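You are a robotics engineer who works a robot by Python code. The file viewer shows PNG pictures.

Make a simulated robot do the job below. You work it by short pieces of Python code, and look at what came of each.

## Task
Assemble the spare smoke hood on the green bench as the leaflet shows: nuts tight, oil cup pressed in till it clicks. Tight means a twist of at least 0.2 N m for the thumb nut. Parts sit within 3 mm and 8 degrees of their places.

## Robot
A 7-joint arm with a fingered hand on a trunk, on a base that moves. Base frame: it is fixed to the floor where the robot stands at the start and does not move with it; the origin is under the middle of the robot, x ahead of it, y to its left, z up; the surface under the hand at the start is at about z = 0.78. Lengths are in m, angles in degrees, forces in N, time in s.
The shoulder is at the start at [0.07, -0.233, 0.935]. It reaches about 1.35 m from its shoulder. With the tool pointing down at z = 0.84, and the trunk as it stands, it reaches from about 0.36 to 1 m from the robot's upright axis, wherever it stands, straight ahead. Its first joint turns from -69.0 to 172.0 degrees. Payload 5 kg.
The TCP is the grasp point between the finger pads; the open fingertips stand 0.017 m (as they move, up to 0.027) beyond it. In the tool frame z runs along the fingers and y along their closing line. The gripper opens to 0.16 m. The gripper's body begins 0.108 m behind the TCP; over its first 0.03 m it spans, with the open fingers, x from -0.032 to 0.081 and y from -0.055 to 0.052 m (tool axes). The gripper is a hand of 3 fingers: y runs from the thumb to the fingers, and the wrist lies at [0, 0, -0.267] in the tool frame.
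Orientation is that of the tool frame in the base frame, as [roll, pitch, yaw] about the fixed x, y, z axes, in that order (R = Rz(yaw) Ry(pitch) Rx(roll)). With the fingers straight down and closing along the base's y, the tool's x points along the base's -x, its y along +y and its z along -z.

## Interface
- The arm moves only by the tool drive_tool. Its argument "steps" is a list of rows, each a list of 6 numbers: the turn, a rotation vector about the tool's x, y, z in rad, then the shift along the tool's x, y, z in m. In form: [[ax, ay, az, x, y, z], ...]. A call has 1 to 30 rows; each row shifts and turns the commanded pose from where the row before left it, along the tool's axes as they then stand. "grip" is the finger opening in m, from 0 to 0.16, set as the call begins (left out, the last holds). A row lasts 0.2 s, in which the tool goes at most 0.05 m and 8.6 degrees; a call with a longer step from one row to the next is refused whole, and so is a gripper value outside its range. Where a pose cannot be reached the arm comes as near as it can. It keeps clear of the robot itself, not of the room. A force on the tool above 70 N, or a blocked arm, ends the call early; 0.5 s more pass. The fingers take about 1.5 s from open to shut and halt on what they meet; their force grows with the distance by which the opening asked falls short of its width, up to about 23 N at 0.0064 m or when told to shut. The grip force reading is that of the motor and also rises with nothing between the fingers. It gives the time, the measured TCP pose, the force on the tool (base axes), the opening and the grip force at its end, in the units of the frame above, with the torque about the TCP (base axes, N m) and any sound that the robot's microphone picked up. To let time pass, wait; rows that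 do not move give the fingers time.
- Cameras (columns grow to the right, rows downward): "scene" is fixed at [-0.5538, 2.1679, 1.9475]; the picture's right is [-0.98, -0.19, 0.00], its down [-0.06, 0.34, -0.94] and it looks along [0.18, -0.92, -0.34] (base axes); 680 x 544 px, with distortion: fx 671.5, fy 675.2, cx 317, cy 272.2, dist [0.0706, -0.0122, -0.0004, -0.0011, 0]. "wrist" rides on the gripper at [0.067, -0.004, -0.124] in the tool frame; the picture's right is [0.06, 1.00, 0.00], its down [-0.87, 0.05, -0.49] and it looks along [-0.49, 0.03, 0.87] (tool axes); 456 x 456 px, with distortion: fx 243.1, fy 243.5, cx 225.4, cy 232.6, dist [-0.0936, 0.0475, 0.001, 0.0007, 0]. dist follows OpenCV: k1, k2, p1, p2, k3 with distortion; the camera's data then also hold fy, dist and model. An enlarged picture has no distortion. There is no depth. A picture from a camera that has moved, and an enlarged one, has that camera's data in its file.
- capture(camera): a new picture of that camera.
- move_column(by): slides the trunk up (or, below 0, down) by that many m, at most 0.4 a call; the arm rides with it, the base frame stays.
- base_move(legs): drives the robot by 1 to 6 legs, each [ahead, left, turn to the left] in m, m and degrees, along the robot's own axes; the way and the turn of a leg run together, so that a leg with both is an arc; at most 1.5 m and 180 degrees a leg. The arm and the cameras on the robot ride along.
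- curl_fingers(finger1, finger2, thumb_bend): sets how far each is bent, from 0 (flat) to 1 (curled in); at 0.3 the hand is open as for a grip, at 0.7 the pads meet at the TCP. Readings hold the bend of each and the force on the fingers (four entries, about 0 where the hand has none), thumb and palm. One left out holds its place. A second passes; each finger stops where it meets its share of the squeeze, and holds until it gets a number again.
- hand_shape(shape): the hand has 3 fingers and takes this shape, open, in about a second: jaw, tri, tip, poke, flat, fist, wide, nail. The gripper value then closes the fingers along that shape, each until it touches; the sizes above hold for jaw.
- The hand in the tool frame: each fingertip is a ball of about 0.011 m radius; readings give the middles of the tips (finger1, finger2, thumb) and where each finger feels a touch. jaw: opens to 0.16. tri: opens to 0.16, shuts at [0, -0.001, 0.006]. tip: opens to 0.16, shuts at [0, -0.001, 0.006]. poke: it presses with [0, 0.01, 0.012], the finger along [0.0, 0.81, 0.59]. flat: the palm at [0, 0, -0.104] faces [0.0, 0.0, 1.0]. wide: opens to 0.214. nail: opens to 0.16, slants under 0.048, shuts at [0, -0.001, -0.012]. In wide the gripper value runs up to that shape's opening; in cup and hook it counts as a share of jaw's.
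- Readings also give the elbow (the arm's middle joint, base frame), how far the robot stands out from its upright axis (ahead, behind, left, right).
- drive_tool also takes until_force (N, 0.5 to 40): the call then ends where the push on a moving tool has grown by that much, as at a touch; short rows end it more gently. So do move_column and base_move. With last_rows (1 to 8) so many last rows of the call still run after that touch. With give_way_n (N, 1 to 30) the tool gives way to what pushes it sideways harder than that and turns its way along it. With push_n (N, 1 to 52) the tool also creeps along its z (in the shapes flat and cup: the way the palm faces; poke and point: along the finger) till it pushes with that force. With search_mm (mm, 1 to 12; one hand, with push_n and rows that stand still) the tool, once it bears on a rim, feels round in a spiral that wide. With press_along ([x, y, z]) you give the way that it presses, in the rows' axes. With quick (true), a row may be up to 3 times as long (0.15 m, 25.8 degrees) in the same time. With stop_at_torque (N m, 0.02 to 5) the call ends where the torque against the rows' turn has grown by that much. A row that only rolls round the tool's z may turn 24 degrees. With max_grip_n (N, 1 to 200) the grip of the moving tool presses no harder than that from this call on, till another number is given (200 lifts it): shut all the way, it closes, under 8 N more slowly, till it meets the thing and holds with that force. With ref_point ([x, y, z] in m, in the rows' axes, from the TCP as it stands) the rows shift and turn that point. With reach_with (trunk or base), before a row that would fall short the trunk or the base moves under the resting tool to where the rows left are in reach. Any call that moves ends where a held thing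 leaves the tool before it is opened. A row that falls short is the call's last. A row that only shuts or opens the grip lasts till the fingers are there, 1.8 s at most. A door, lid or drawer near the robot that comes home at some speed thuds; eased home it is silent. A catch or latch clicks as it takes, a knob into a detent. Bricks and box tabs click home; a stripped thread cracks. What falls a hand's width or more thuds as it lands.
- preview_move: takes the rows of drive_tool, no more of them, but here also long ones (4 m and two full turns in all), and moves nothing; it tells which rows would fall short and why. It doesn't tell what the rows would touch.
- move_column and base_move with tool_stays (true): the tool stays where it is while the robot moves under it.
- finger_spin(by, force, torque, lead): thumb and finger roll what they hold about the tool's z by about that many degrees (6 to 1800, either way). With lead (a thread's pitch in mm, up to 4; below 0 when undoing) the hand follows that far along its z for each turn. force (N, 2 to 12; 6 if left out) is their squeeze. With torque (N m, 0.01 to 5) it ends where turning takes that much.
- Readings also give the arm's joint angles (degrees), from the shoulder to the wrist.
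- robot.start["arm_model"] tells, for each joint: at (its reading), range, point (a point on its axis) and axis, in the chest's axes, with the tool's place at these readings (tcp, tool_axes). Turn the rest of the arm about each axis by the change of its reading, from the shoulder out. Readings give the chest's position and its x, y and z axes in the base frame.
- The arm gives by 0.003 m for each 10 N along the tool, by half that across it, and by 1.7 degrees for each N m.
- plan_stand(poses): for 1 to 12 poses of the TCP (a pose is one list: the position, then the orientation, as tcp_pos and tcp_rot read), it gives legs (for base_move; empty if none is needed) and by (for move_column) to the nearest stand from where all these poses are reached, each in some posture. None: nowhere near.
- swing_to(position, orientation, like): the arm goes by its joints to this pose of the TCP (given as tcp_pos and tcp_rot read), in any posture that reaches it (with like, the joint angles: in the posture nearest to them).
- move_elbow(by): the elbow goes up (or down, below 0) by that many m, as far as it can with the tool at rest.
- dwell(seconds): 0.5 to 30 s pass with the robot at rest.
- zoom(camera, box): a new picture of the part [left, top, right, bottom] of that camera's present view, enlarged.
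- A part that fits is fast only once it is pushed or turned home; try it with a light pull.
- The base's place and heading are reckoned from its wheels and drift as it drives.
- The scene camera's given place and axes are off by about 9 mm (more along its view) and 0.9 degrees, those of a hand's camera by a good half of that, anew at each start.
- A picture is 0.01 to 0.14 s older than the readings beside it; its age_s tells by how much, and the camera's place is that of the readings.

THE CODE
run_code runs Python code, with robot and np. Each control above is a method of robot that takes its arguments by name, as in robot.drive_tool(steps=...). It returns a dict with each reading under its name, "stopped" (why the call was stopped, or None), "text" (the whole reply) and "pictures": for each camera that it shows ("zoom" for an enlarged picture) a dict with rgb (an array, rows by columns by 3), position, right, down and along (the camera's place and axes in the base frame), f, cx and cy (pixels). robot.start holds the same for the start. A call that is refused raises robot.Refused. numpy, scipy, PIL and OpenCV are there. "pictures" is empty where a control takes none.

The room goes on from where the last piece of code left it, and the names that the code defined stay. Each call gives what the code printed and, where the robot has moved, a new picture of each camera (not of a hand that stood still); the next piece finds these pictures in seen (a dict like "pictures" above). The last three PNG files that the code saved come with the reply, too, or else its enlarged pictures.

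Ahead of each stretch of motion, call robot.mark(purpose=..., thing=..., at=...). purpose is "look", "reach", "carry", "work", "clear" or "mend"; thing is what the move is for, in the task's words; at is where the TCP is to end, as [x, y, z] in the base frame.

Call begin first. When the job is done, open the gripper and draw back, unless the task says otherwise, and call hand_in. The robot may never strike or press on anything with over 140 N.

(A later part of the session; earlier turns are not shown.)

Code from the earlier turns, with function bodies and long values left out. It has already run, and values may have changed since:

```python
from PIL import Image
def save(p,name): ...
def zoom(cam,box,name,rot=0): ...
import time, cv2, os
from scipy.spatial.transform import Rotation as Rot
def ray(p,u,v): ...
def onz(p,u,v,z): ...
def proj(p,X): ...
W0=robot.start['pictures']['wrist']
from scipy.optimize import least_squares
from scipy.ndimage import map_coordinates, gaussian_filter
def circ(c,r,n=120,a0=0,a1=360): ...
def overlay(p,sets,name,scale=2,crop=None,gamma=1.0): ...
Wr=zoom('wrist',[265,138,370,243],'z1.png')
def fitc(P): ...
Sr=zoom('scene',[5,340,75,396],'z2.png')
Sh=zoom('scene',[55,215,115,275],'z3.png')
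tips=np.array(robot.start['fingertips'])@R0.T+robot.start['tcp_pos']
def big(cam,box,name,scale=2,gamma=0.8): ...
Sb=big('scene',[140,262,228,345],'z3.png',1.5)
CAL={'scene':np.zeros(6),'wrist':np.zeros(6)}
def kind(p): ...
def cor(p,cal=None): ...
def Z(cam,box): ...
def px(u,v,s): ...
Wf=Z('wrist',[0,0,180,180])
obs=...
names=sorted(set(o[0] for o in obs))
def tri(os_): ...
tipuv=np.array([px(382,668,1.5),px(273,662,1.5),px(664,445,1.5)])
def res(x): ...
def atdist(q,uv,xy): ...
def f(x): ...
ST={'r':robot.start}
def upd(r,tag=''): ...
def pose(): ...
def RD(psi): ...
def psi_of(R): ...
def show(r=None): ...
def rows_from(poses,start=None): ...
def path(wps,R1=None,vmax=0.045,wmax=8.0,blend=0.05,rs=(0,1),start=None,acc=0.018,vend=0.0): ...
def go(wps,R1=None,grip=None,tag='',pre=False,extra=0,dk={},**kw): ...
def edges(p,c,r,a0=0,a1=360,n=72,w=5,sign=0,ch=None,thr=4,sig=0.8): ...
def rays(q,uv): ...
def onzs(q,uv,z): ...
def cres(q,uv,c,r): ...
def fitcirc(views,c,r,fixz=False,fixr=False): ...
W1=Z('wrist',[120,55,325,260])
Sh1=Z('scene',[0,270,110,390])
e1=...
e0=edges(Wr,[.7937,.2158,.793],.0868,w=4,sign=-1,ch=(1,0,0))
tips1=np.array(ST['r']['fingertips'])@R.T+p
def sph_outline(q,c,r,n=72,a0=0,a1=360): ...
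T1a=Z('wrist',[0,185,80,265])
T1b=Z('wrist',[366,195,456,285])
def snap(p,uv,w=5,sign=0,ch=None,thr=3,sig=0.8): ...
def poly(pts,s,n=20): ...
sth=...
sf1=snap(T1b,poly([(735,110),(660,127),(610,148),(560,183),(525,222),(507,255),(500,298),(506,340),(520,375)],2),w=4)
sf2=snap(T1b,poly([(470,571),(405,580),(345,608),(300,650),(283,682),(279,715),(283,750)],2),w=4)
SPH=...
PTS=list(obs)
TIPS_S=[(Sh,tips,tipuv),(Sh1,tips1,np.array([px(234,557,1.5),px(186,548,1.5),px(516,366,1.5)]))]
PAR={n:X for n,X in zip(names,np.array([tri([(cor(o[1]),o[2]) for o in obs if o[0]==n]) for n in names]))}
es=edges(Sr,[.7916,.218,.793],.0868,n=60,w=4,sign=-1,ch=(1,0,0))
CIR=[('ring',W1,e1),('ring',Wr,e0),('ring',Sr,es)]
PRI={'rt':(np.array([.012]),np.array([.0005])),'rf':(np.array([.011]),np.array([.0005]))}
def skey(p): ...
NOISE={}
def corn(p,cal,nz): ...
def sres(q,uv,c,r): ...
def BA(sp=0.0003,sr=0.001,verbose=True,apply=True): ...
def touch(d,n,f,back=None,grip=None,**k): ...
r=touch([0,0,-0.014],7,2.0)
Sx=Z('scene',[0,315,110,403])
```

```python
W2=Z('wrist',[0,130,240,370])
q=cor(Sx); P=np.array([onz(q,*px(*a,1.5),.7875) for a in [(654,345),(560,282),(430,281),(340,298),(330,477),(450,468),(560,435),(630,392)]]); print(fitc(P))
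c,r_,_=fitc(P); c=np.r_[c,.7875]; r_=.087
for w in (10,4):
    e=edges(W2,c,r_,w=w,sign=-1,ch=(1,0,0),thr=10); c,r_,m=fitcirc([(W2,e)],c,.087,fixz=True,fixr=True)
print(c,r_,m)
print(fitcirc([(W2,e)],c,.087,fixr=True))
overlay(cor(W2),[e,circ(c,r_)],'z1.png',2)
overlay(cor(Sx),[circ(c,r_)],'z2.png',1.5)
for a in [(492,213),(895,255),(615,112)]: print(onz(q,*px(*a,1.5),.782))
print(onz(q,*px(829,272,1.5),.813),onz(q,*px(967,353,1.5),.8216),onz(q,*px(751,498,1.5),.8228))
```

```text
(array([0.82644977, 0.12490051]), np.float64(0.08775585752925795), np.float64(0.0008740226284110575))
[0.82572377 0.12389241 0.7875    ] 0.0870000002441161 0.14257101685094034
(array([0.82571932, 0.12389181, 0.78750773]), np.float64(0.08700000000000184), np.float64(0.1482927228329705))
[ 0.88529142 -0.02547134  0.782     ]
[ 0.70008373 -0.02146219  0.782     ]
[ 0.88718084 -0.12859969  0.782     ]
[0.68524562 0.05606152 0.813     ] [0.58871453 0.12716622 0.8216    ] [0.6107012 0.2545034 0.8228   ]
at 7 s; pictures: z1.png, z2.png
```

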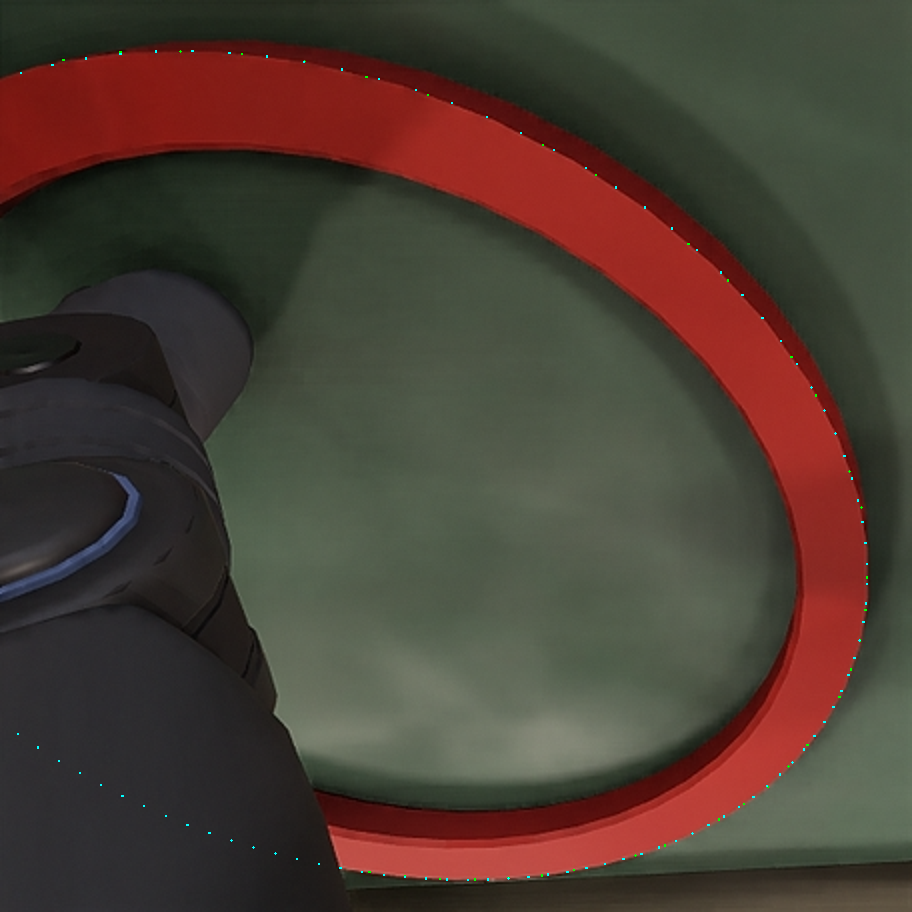

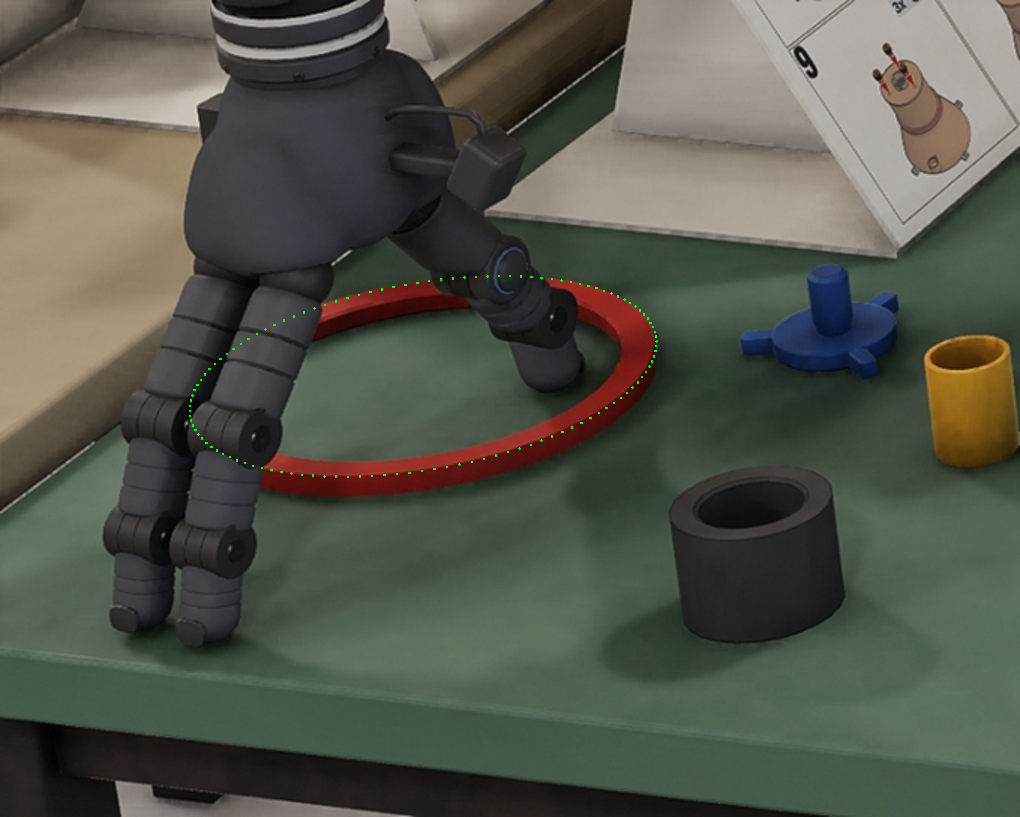

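```python
import re,ast
def prevtips(rows):
    t=robot.preview_move(steps=rows)['text']; m=re.search(r'base frame\): (\[\[.*\]\])',t); return np.array(ast.literal_eval(m.group(1)))
T=np.array(ST['r']['fingertips']); p,R=pose()
for d in ([0,0,0],[0,0,-1.0],[1.0,0,0]):
    a=prevtips([[0,0,0,*d]]); print(d,((a-((T+d)@R.T+p))*1000).round(1).tolist())
robot.mark(purpose='mend',thing='red ring',at=[0.8257,0.1239,0.7935])
go([[0.795,0.2155,0.825],[0.8257,0.1239,0.825],[0.8257,0.1239,0.7935]],RD(-9),blend=0.02,vmax=0.03)
```

```text
[0, 0, 0] [[1.7, -0.7, -2.1], [0.1, -0.4, -1.9], [0.4, -0.4, -0.2]]
[0, 0, -1.0] [[-1.7, 3.7, -2.0], [-2.3, 3.0, -1.8], [-3.0, 3.0, -0.1]]
[1.0, 0, 0] [[2.2, 4.0, -5.6], [0.6, 3.3, -5.4], [0.9, 3.3, -4.7]]
t 9.4 pos [0.8264, 0.1219, 0.7926] rot [-179.9, 0.0, 170.7] F [-0.3, 0.7, -0.8] T [0.0, 0.03, -0.01] w 0.1853 gf 0.1 stopped None
   tips [[0.0153, 0.1037, -0.0012], [-0.0156, 0.1041, -0.0011], [0.0003, -0.1047, -0.0028]] ff [0.0, 0.0, 0.0, 0.0, 0.0, 0.0] q [126.3, 0.3, -123.7, 80.0, -63.6, 41.0, 87.7] {"joints allow a turn about the tool's z of": [90.0, -280.0]}
at 9 s; pictures: scene, wrist
```

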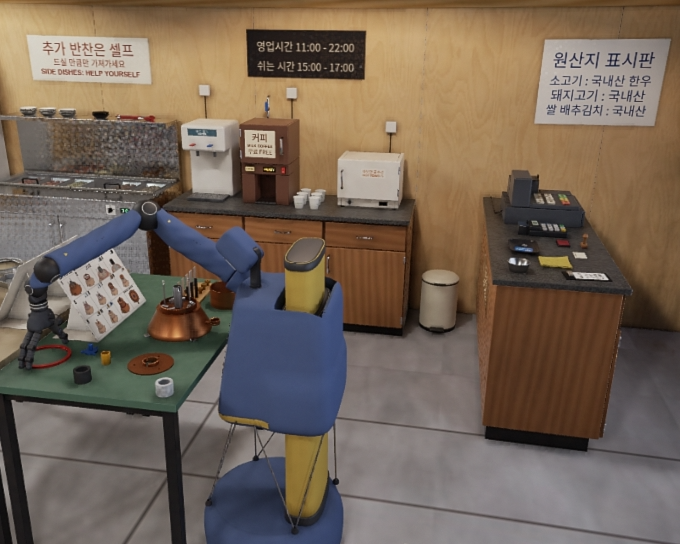

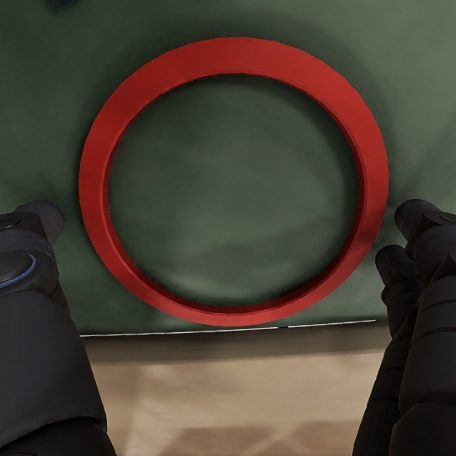

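```python
def cmdpose():
    p,R=pose(); T=np.array(ST['r']['fingertips']); rng=np.random.default_rng(1); D=[]
    for i in range(10):
        rv=np.array([0,0,[0,3.1][i%2]]) if i<6 else np.array([[3.1,0,0],[0,3.1,0]][i%2])
        d=rng.normal(size=3)*(0.002 if i in(0,1,6,7) else 0.3)
        D.append((rv,d,prevtips([[*map(float,rv),*map(float,d)]])))
    def f(x):
        Rc=Rot.from_rotvec(x[3:6]).as_matrix()@R; TT=T+x[6:].reshape(3,3)
        return np.concatenate([((TT@Rot.from_rotvec(rv).as_matrix().T+d)@Rc.T+p+x[:3]-a).ravel() for rv,d,a in D]+[x[6:]*0.3])
    s=least_squares(f,np.zeros(15),x_scale=1e-3)
    return p+s.x[:3],Rot.from_rotvec(s.x[3:6]).as_matrix()@R,np.std(s.fun),s.x[6:].reshape(3,3)
t0=time.time(); pc,Rc,e,dt=cmdpose(); print(pc,Rot.from_matrix(Rc).as_euler('xyz',degrees=True),e,dt.round(4),time.time()-t0)
W3=Z('wrist',[60,10,410,360])
c=np.array([.8257,.1239,.7875])
for w in (8,4):
    e=edges(W3,c,.087,w=w,sign=-1,ch=(1,0,0),thr=10); c,r_,m=fitcirc([(W3,e)],c,.087,fixr=True)
p,R=pose(); print(c,m,'in tool',R.T@(c-p))
overlay(cor(W3),[e,circ(c,r_)],'z1.png',2)
```

```text
[0.82610266 0.12311282 0.79278982] [-179.82318095    0.21294642  170.76231598] 0.0002448613887644785 [[-0.0004  0.0003  0.0002]
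 [ 0.0007 -0.0002  0.0002]
 [-0.0005 -0.0003 -0.0002]] 2.226301431655884
[0.82628472 0.12526257 0.78877411] 0.1493699274009229 in tool [0.00065717 0.00330641 0.00382012]
at 9 s; pictures: scene, wrist, z1.png
```

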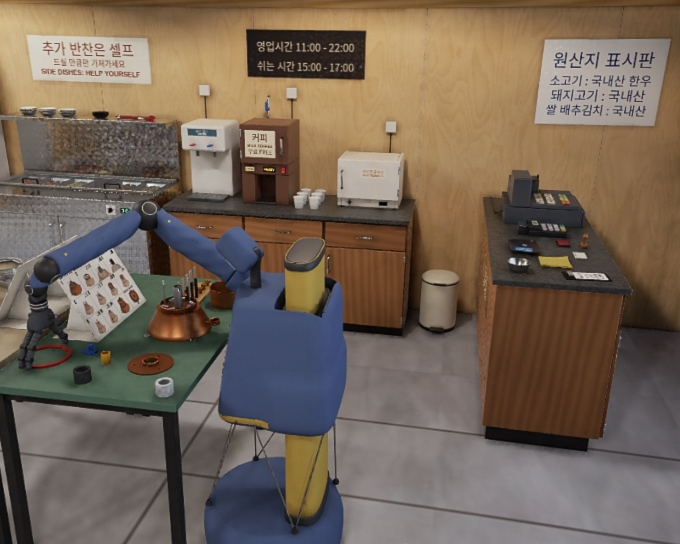

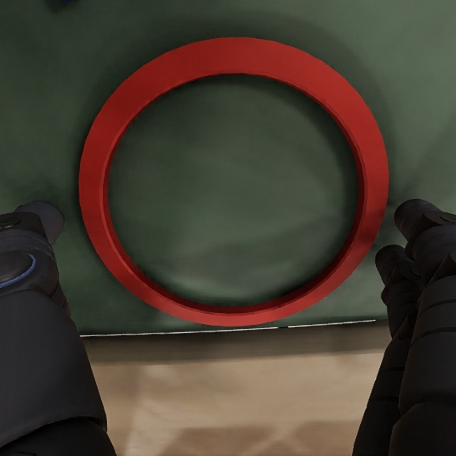

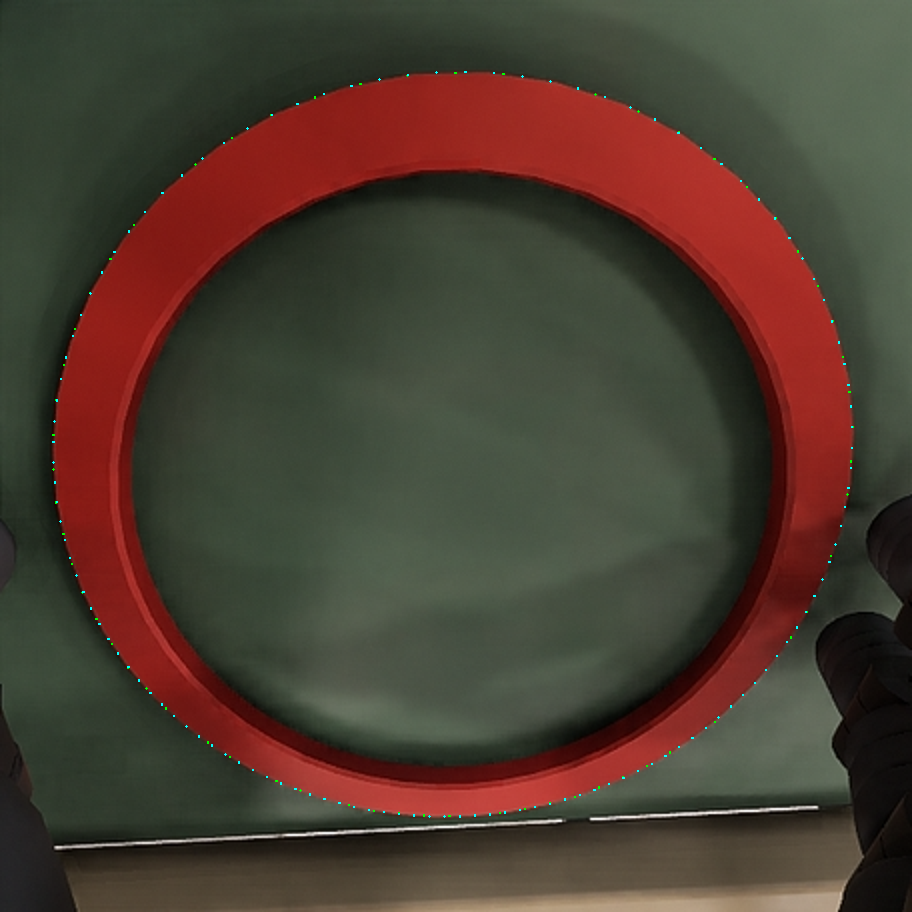

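```python
CMD={'p':pc,'R':Rc}
def sync():
    CMD['p'],CMD['R']=cmdpose()[:2]; return CMD['p']
def drive(poses,tag='',extra=0,**a):
    rows=rows_from(poses,(CMD['p'],CMD['R']))+[[0.]*6]*extra
    assert len(rows)<=30,len(rows)
    r=upd(robot.drive_tool(steps=rows,**a),tag)
    if r['stopped'] or any(k in a for k in('push_n','give_way_n','until_force','stop_at_torque')): sync()
    elif poses: CMD['p'],CMD['R']=poses[-1]
    show(r); print('   cmd',CMD['p'].round(4),'psi',round(psi_of(CMD['R']),1)); return r
def go(wps,R1=None,grip=None,tag='',pre=False,extra=0,dk={},**kw):
    ps=path(wps,R1,start=(CMD['p'],CMD['R']),**kw)
    if pre:
        print(len(ps),'rows:',robot.preview_move(steps=rows_from(ps,(CMD['p'],CMD['R']))[:30])['text']); return
    a=dict(dk)
    if grip is not None: a['grip']=float(grip)
    return drive(ps,tag,extra,**a)
def grip(w,n=1,**k): return drive([],'grip',n,grip=float(w),**k)
def line(d,n,R=None):
    R=CMD['R'] if R is None else R
    return [(CMD['p']+np.array(d)*(i+1)/n,R) for i in range(n)]
robot.mark(purpose='reach',thing='red ring',at=[0.826,0.123,0.793])
r=grip(0.0,1,max_grip_n=8)
print(r.get('touch'))
```

```text
t 10.7 pos [0.8275, 0.1231, 0.7936] rot [-179.7, 0.1, 170.7] F [-1.3, -0.9, 2.2] T [-0.17, 0.0, -0.02] w 0.1721 gf 3.8 stopped None
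   tips [[0.0148, 0.0983, 0.0011], [-0.0151, 0.0975, 0.0022], [-0.0005, -0.0954, 0.0038]] ff [0.1, 0.0, 0.0, 0.0, 2.0, 0.0] q [126.4, 0.1, -123.8, 79.9, -63.8, 41.1, 87.6] {'mean force': [-0.34, 0.22, 0.79], 'touch': [None, None, [0.0001, -0.092, 0.0108]], "joints allow a turn about the tool's z of": [90.0, -280.0]}
   cmd [0.8261 0.1231 0.7928] psi -9.2
[None, None, [0.0001, -0.092, 0.0108]]
at 11 s; pictures: scene, wrist
```

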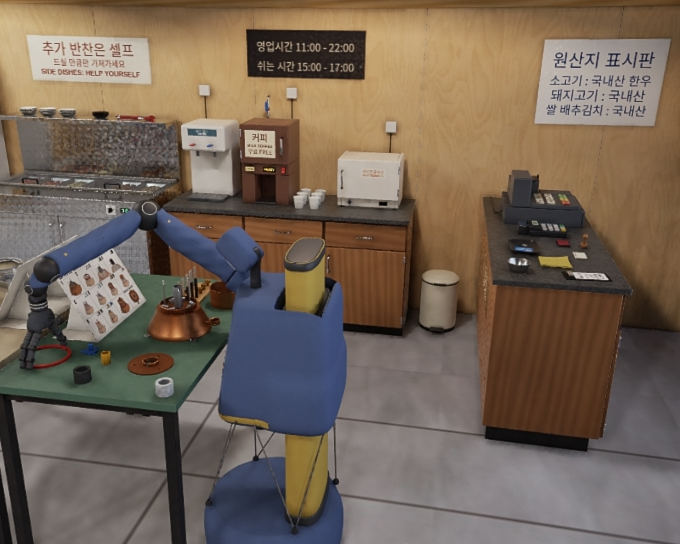

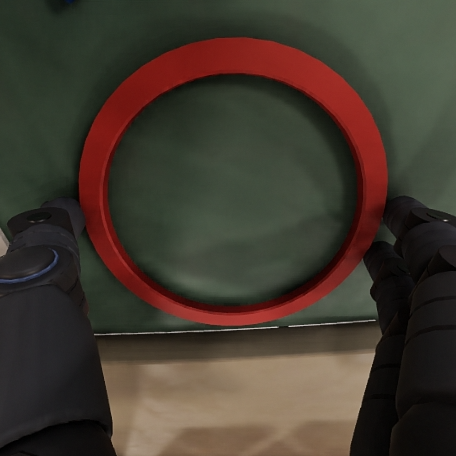

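```python
r=drive(line([0,0,0.0008],1),extra=2)
```

```text
t 11.6 pos [0.8274, 0.1235, 0.7941] rot [-179.6, 0.1, 170.9] F [0.6, 0.5, 2.2] T [-0.12, 0.03, 0.0] w 0.1697 gf 8.1 stopped None
   tips [[0.0155, 0.0956, 0.0031], [-0.0144, 0.095, 0.0031], [-0.0001, -0.0939, 0.0036]] ff [2.6, 2.8, 0.0, 0.0, 6.1, 0.0] q [126.4, 0.1, -123.8, 79.9, -63.8, 41.2, 87.6] {'mean force': [0.79, 0.13, 2.18], 'touch': [[0.0131, 0.0867, 0.0049], [-0.0123, 0.0872, 0.0042], [0.0003, -0.0859, 0.0066]], "joints allow a turn about the tool's z of": [90.0, -280.0]}
   cmd [0.8261 0.1231 0.7936] psi -9.2
at 12 s; pictures: scene, wrist
```

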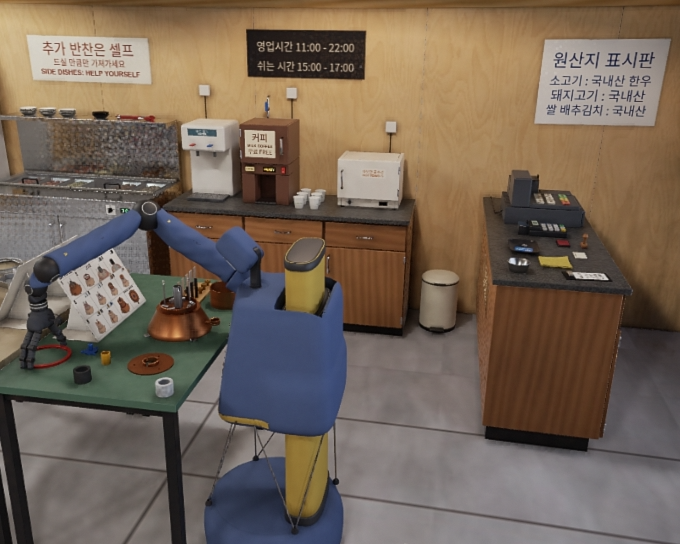

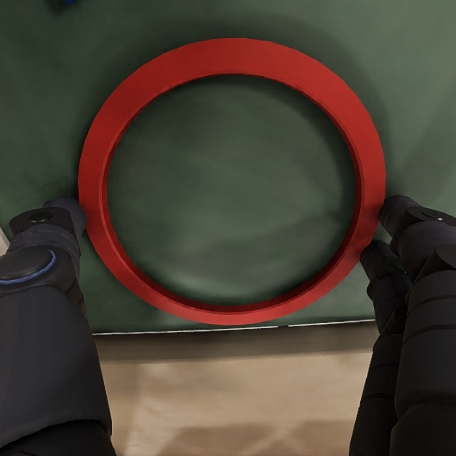

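```python
q=cor(Sb)
f1=onz(q,*px(143,712,1.5),.787); f2=onz(q,*px(608,757,1.5),.787); f0=onz(cor(Wf),72,43,.787); C=((f0+f2)/2)[:2]; print(C)
for n,uv in dict(posttop=(442,238),neck=(452,401),shoulder=(454,438)).items(): print(n,atdist(q,px(*uv,1.5),C))
robot.mark(purpose='carry',thing='red ring',at=[0.4395,-0.2095,0.889])
r=go([[0.826,0.123,0.83]],RD(-9),acc=0.006,vend=0.01)
if r['stopped'] is None and min(r['finger forces'][0],r['finger forces'][1])>1:
    go([[0.81,0.125,0.93],[0.60,0.07,1.04],[0.4395,-0.2095,1.04],[0.4395,-0.2095,1.02]],RD(-9),blend=[0.08,0.12,0.03],vmax=0.04,acc=0.012,pre=True)
    go([[0.81,0.125,0.93],[0.60,0.07,1.04],[0.4395,-0.2095,1.04],[0.4395,-0.2095,1.02]],RD(-9),blend=[0.08,0.12,0.03],vmax=0.04,acc=0.012)
```

```text
[ 0.43862282 -0.20980436]
posttop [ 0.43833598 -0.20992489  0.96262475]
neck [ 0.43877918 -0.20973863  0.89109735]
shoulder [ 0.43898048 -0.20965396  0.87468855]
t 12.9 pos [0.8255, 0.1221, 0.8296] rot [180.0, 0.0, 170.8] F [-0.1, 0.1, -0.6] T [-0.02, 0.05, 0.03] w 0.1682 gf 7.9 stopped None
   tips [[0.0155, 0.0956, 0.0031], [-0.0143, 0.0947, 0.004], [-0.0001, -0.0939, 0.0036]] ff [2.6, 3.0, 0.0, 0.0, 5.4, 0.1] q [128.4, 0.1, -123.3, 78.6, -65.6, 43.6, 85.8] {'touch': [[0.0143, 0.0881, 0.0052], [-0.0137, 0.087, 0.0053], [-0.0003, -0.0854, 0.0066]], "joints allow a turn about the tool's z of": [90.0, -280.0]}
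   cmd [0.826 0.123 0.83 ] psi -9.0
20 rows: every row is in reach
fingertips at the last pose, as now bent (base frame): [[0.44, -0.112, 1.017], [0.469, -0.118, 1.016], [0.425, -0.302, 1.016]]
t 17.9 pos [0.4394, -0.2097, 1.0198] rot [-180.0, -0.1, 170.7] F [0.6, 0.4, -0.6] T [-0.01, -0.02, -0.02] w 0.1671 gf 8.1 stopped None
   tips [[0.0155, 0.0956, 0.0031], [-0.0143, 0.0947, 0.004], [0.0001, -0.0928, 0.0042]] ff [3.0, 3.2, 0.1, 0.0, 6.1, 0.1] q [164.8, 42.3, -116.5, 130.4, -78.8, 57.4, 89.8] {'touch': [[0.0139, 0.0878, 0.0056], [-0.0132, 0.0873, 0.0063], [-0.0002, -0.0839, 0.0081]], "joints allow a turn about the tool's z of": [80.0, -260.0]}
   cmd [ 0.4395 -0.2095  1.02  ] psi -9.0
at 18 s; pictures: scene, wrist
```

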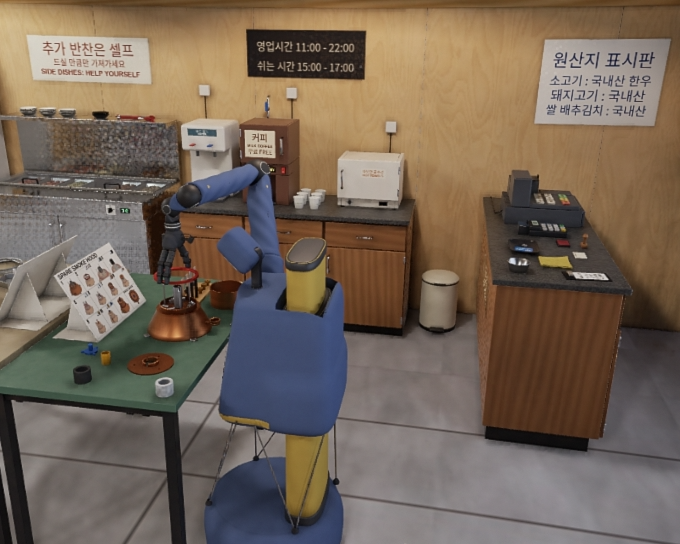

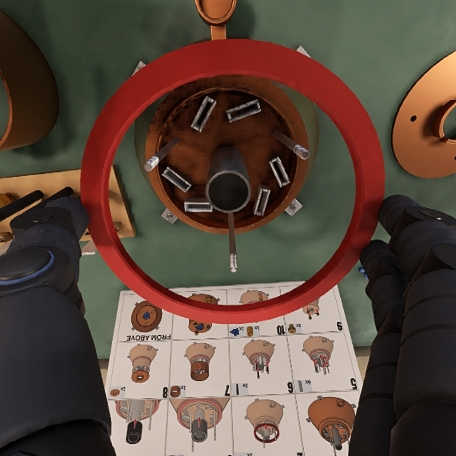

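```python
W4=Z('wrist',[140,70,320,250]); W4r=Z('wrist',[60,10,410,360]); W4s=Z('wrist',[190,160,290,280])
W4a=Z('wrist',[150,85,270,205]); W4b=Z('wrist',[200,110,320,230]); W4c=Z('wrist',[135,130,245,240]); W4o=Z('wrist',[165,0,265,100])
W4l=Z('wrist',[100,280,240,420]); W4m=Z('wrist',[105,350,245,456]); W4lid=Z('wrist',[336,50,456,190]); W4rack=Z('wrist',[0,140,150,290])
S4=Z('scene',[135,240,228,345])
overlay(cor(W4),[circ([*C,.891],.074),circ([*C,.9626],.0175)],'z1.png',2,gamma=.7)
overlay(S4,[],'z2.png',1.5,gamma=.8)
Image.fromarray(W4l['rgb']).rotate(180).resize((912,912),Image.BICUBIC).save('z3.png')
```

```text
at 18 s; pictures: z1.png, z2.png, z3.png
```

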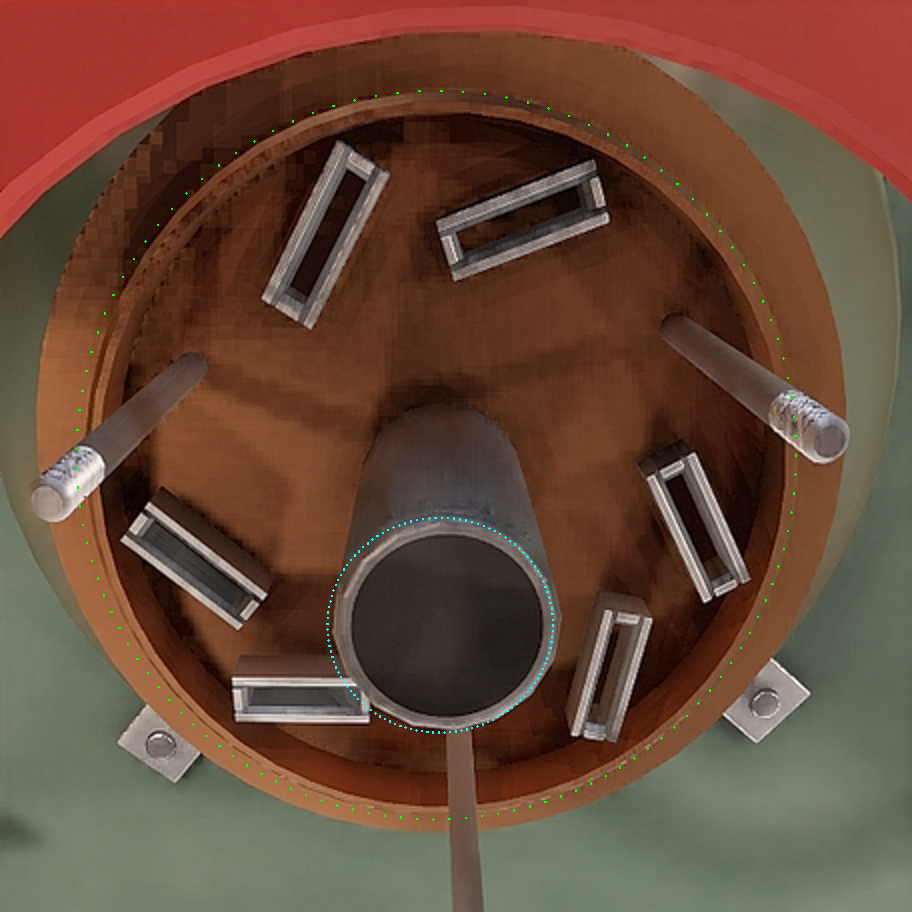

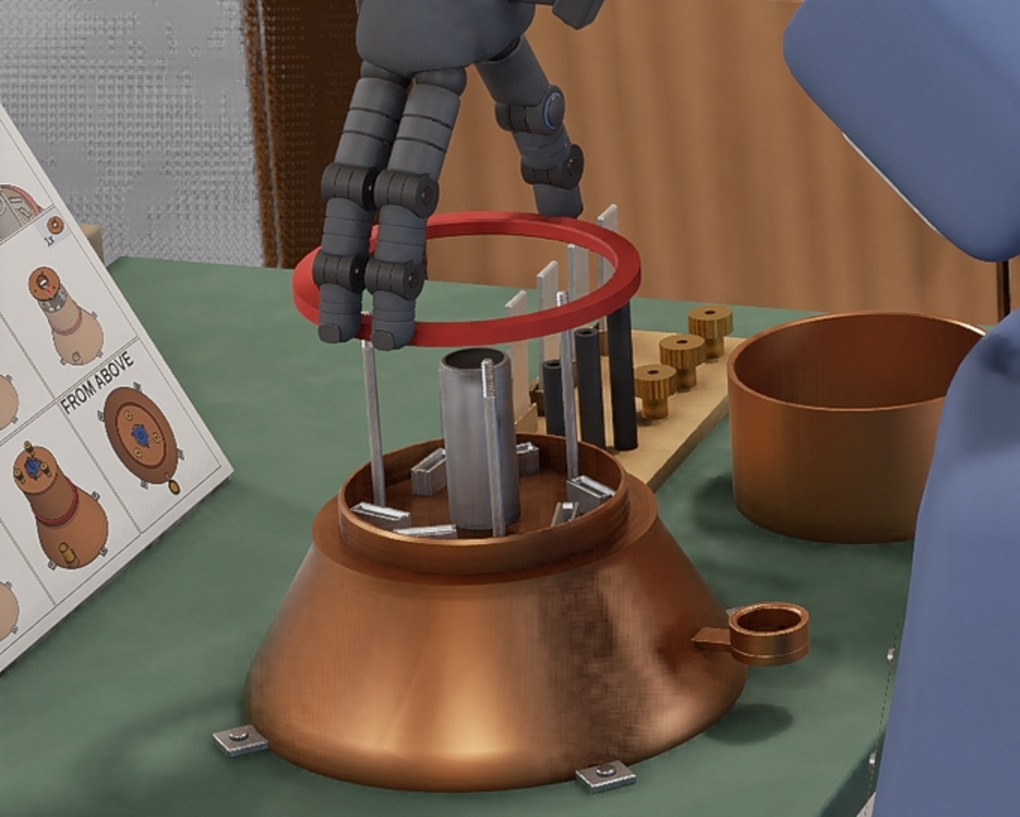

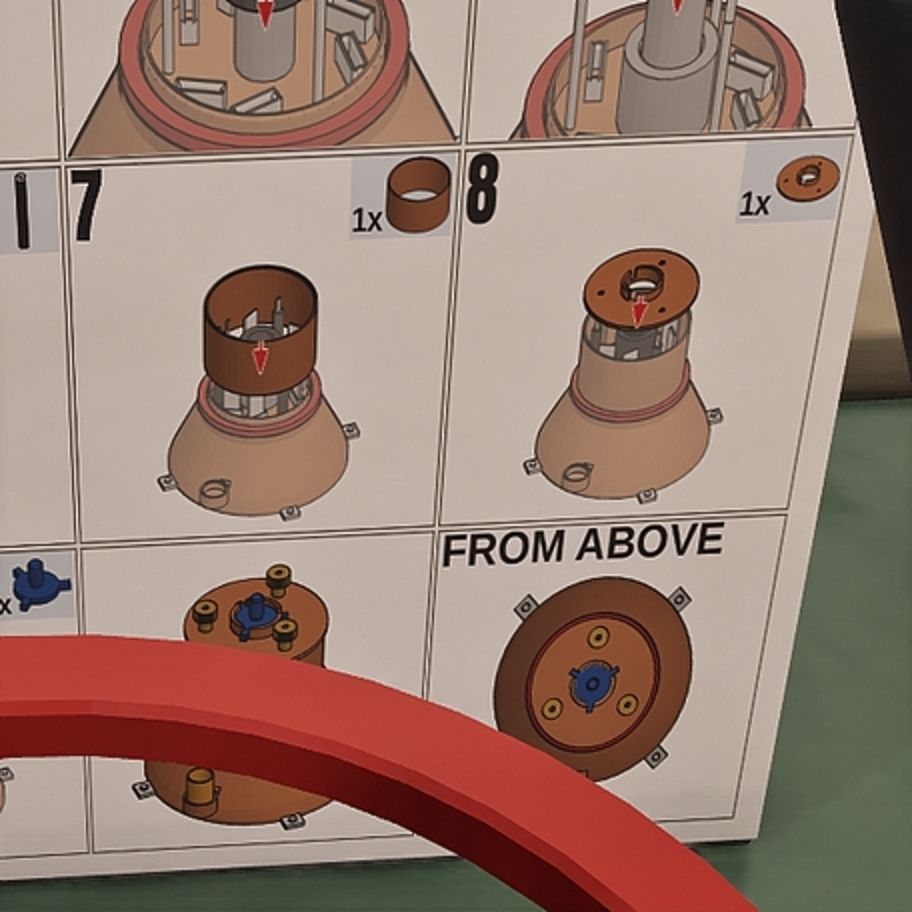

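```python
def fit3d(p,uv,c,r):
    q=cor(p); o,d=rays(q,uv)
    def f(x):
        n=np.array([x[3],x[4],1.]); n/=np.linalg.norm(n); t=((x[:3]-o)@n)/(d@n)
        return (np.linalg.norm(o+d*t[:,None]-x[:3],axis=1)-r)*1e4
    s=least_squares(f,[*c,0,0],x_scale=1e-3,loss='soft_l1'); return s.x[:3],np.degrees(s.x[3:]),np.median(abs(s.fun))/10
p,R=pose(); c=p+[0,0,-.007]
for w in (9,4):
    e=edges(W4r,c,.087,n=120,w=w,thr=10); c,r_,m=fitcirc([(W4r,e)],c,.087,fixr=True)
c3,tl,m=fit3d(W4r,e,c,.087); print('ring',c,c3,tl,m,R.T@(c3-p))
overlay(cor(W4r),[e,circ(c,.087)],'z1.png',2)
overlay(W4s,[],'z2.png',2,gamma=.7)
cn=np.array([.4386,-.2092,.891]); rn=.073
en=edges(W4,cn,rn,w=3,thr=3); cn,rn,m=fitcirc([(W4,en)],cn,rn,fixz=True); print(cn,rn,m)
overlay(cor(W4),[en,circ(cn,rn)],'z3.png',2.2,gamma=.7)
```

```text
ring [ 0.43897628 -0.20714117  1.01167285] [ 0.43890146 -0.20716988  1.01160039] [-0.12851752 -0.04403982] 0.054244347951898364 [0.00088655 0.0024163  0.00820117]
[ 0.43855635 -0.20941276  0.891     ] 0.07294341049609776 0.7121200620995147
at 18 s; pictures: z1.png, z2.png, z3.png
```

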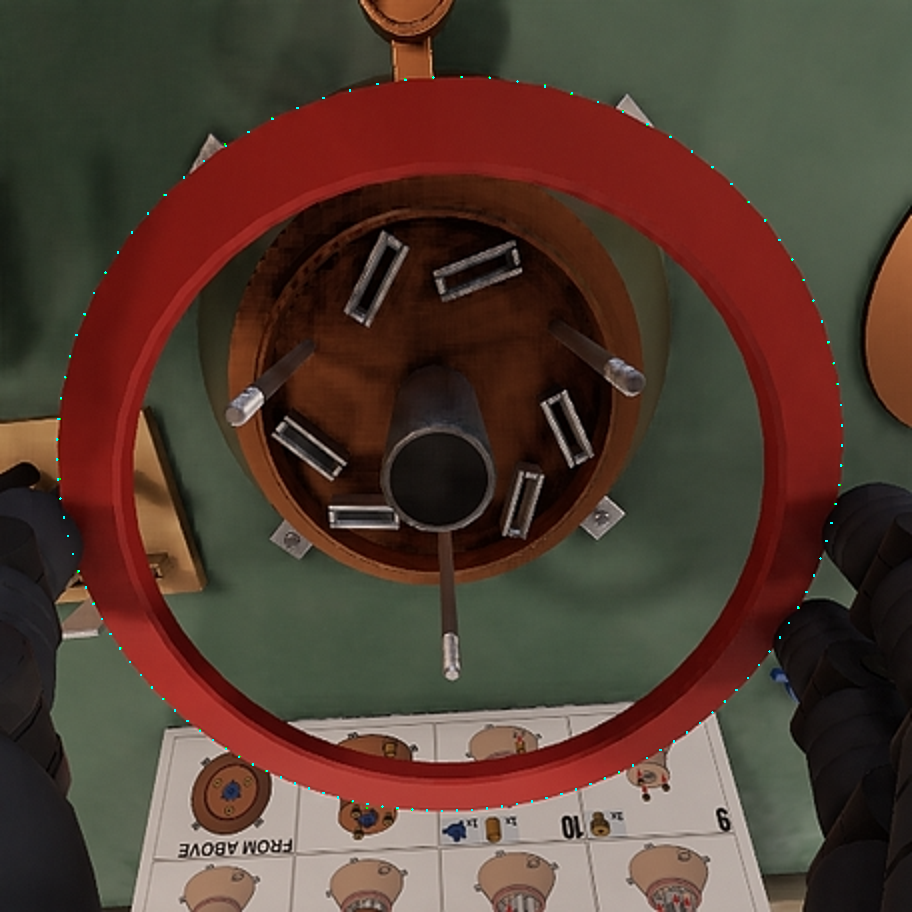

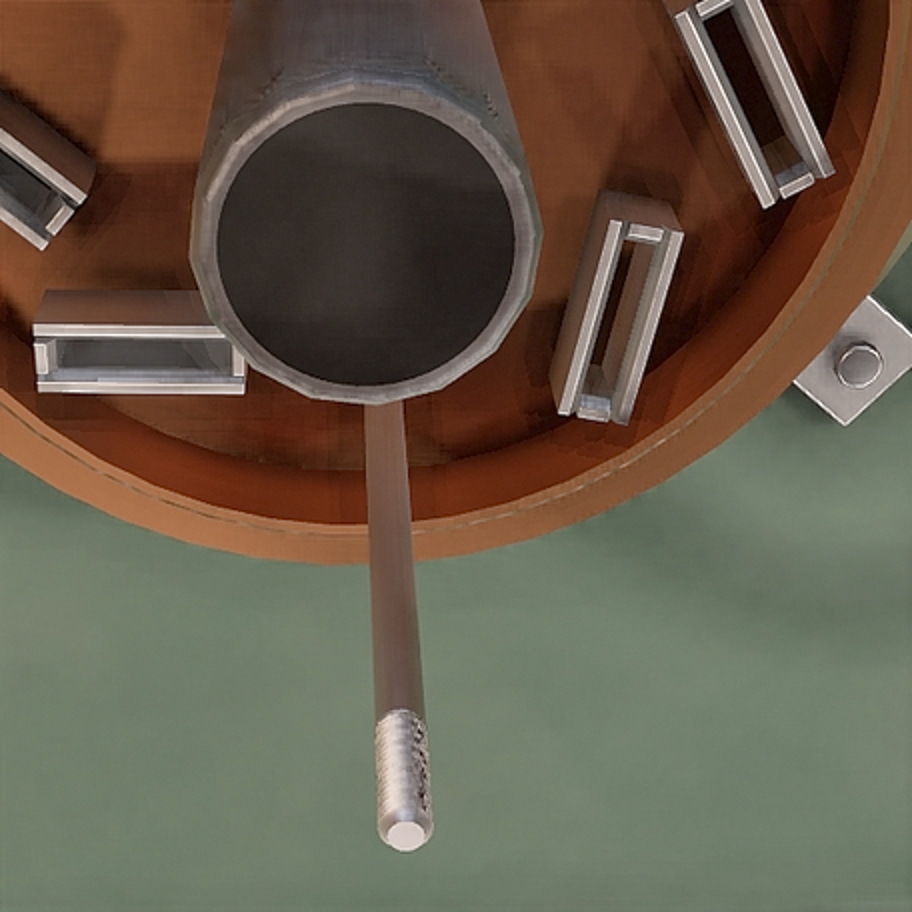

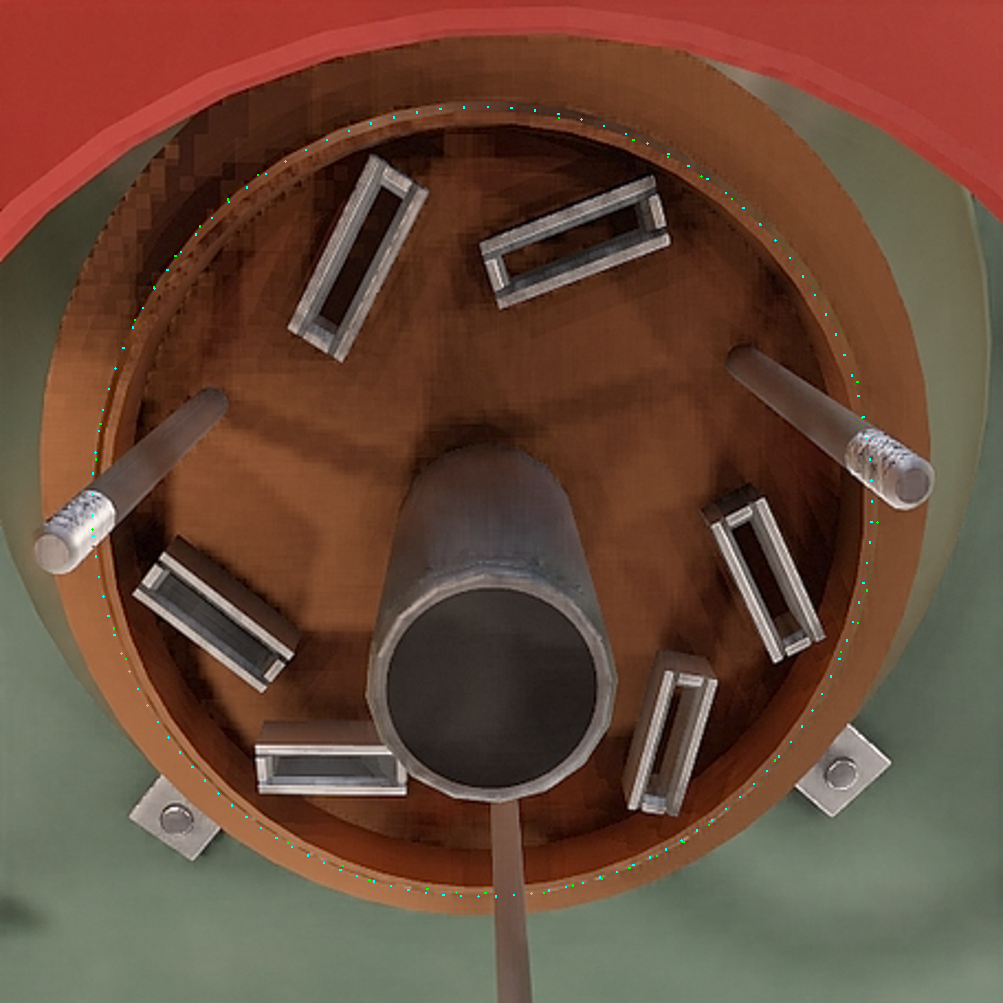

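```python
q=cor(W4s); ep=snap(W4s,poly([(217,245),(228,188),(262,138),(310,111),(365,102),(420,111),(468,141),(502,188),(514,245),(502,300),(470,345),(420,375),(365,385),(310,375),(262,345),(228,298)],2,40),w=4)
print(fitcirc([(W4s,ep)],[*C,.9626],.015,fixz=True))
st=np.array([onz(cor(W4),*px(49,502,2),.984),onz(cor(W4),*px(829,438,2),.984),onz(q,*px(406,835,2),.984)]); print(st,st.mean(0),np.linalg.norm(st-st.mean(0),axis=1))
PTS+=[('s240',W4,px(49,502,2)),('s120',W4,px(829,438,2)),('s0',W4s,px(406,835,2)),('s0',Sb,px(303,178,1.5)),('s120',Sb,px(457,239,1.5)),('s240',Sb,px(551,152,1.5)),
('foot1',W4s,px(857,366,2)),('foot0',W4,px(160,744,2)),('foot0',Wf,(72,43))]
PAR['s240'],PAR['s120'],PAR['s0']=st; PAR['foot0']=f0
PAR['post']=np.array([.4386,-.2092,.9626,.015]); CIR+=[('post',W4s,ep)]
PTS+=[('post',Sb,px(441,236.5,1.5))]
BA()
```

```text
(array([ 0.43853999, -0.20874878,  0.9626    ]), np.float64(0.014937162929173905), np.float64(0.06145578097140605))
[[ 0.40854068 -0.25782442  0.984     ]
 [ 0.41011825 -0.15826117  0.984     ]
 [ 0.49577779 -0.20989803  0.984     ]] [ 0.43814557 -0.20866121  0.984     ] [0.05738877 0.05766884 0.05764548]
scene [-0.0006  0.01   -0.004   0.0051 -0.0038 -0.0005] wrist [-0.0039  0.0074  0.0003 -0.0029 -0.0016  0.0073] sd [0.0018 0.0017 0.0015 0.0005 0.0004 0.0005]
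  black [0.6085 0.2582 0.8228] [0.0006 0.0007 0.0007]
  cap [0.6858 0.0565 0.813 ] [0.0005 0.0006 0.0007]
  cup [0.588  0.1285 0.8216] [0.0005 0.0006 0.0007]
  foot0 [ 0.5351 -0.3103  0.7848] [0.0008 0.001  0.0013]
  foot1 [ 0.5391 -0.1119  0.7866] [0.0006 0.0007 0.0008]
  l1 [ 0.7003 -0.032   0.7913] [0.0006 0.0007 0.0007]
  l2 [ 0.8502 -0.027   1.0429] [0.0008 0.0005 0.0008]
  post [ 0.4383 -0.2087  0.9635  0.0149] [0.0005 0.0005 0.0009 0.0001]
  rf [0.0104] [0.0004]
  ring [0.796  0.2144 0.7886 0.087 ] [0.0005 0.0005 0.0006 0.0001]
  rt [0.0122] [0.0003]
  s0 [ 0.4961 -0.2099  0.9839] [0.0006 0.0005 0.0008]
  s120 [ 0.4102 -0.1582  0.9839] [0.0004 0.0006 0.0008]
  s240 [ 0.4085 -0.2578  0.9841] [0.0005 0.0007 0.001 ]
[('cap', 0.5), ('cap', 0.5), ('cup', 0.2), ('cup', 0.2), ('foot1', 0.7), ('foot1', 0.4), ('black', 1.7), ('black', 0.5), ('l1', 0.6), ('l1', 0.5), ('l2', 0.1), ('l2', 0.1), ('s240', 0.0), ('s120', 0.0), ('s0', 0.1), ('s0', 0.2), ('s120', 0.1), ('s240', 0.1), ('foot1', 0.2), ('foot0', 0.7), ('foot0', 0.6), ('post', 0.2), ('ring', 0.2), ('ring', 0.1), ('ring', 0.1), ('post', 0.1), ('sph', 0.3), ('sph', 0.3), ('sph', 1.0), ('sph', 0.6), ('sph', 0.8), ('sph', 1.1), ('tips', 0.9), ('tips', 0.6)]
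  stand (np.float64(0.3723), np.float64(-0.2024), np.float64(1.144)) [-0.1 -0.2  0.   0.  -0.   0.1]
  stand (np.float64(0.627), np.float64(0.006), np.float64(1.2797)) [ 1.   0.6  0.1 -0.2  0.1  0.1]
  stand (np.float64(0.7295), np.float64(0.2256), np.float64(1.0248)) [-0.2 -0.4  0.   0.2 -0.1 -0. ]
at 18 s; pictures: none, as the robot has not moved
```

```python
HC=np.array([.4383,-.2087])
go([[0.4389,-0.2110,0.99],[0.4389,-0.2110,0.913]],RD(-9),blend=0.02,vmax=0.03,acc=0.012)
W5r=Z('wrist',[60,10,410,360]); S5=Z('scene',[135,240,228,345])
p,R=pose(); c=p+R@[.0009,.0024,.0085]
for w in (7,4):
    e=edges(W5r,c,.087,n=120,w=w,thr=10); c,r_,m=fitcirc([(W5r,e)],c,.087,fixr=True)
c3,tl,m=fit3d(W5r,e,c,.087); print('ring',c,c3,tl,m,R.T@(c3-p))
overlay(cor(W5r),[e,circ([*HC,.891],.073),circ([*HC,.9635],.0149)],'z1.png',2,gamma=.7)
overlay(S5,[],'z2.png',1.5,gamma=.8)
```

```text
t 19.4 pos [0.4385, -0.2108, 0.9132] rot [-179.8, 0.0, 170.8] F [0.1, -0.3, -0.2] T [-0.01, 0.0, -0.03] w 0.1671 gf 7.6 stopped None
   tips [[0.0155, 0.0956, 0.0031], [-0.0143, 0.0947, 0.004], [0.0001, -0.0928, 0.0042]] ff [3.0, 3.1, 0.0, 0.1, 6.0, 0.1] q [157.4, 45.3, -116.8, 139.7, -71.0, 47.1, 100.3] {'touch': [[0.0144, 0.0879, 0.0064], [-0.0132, 0.0879, 0.006], [-0.0003, -0.0838, 0.0072]], "joints allow a turn about the tool's z of": [70.0, -270.0]}
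   cmd [ 0.4389 -0.211   0.913 ] psi -9.0
ring [ 0.4379666  -0.20886871  0.90476842] [ 0.43790965 -0.20890622  0.90472113] [-0.10895271 -0.0571388 ] 0.06636495699075678 [0.00088553 0.00180462 0.00847263]
at 19 s; pictures: scene, wrist, z1.png, z2.png
```

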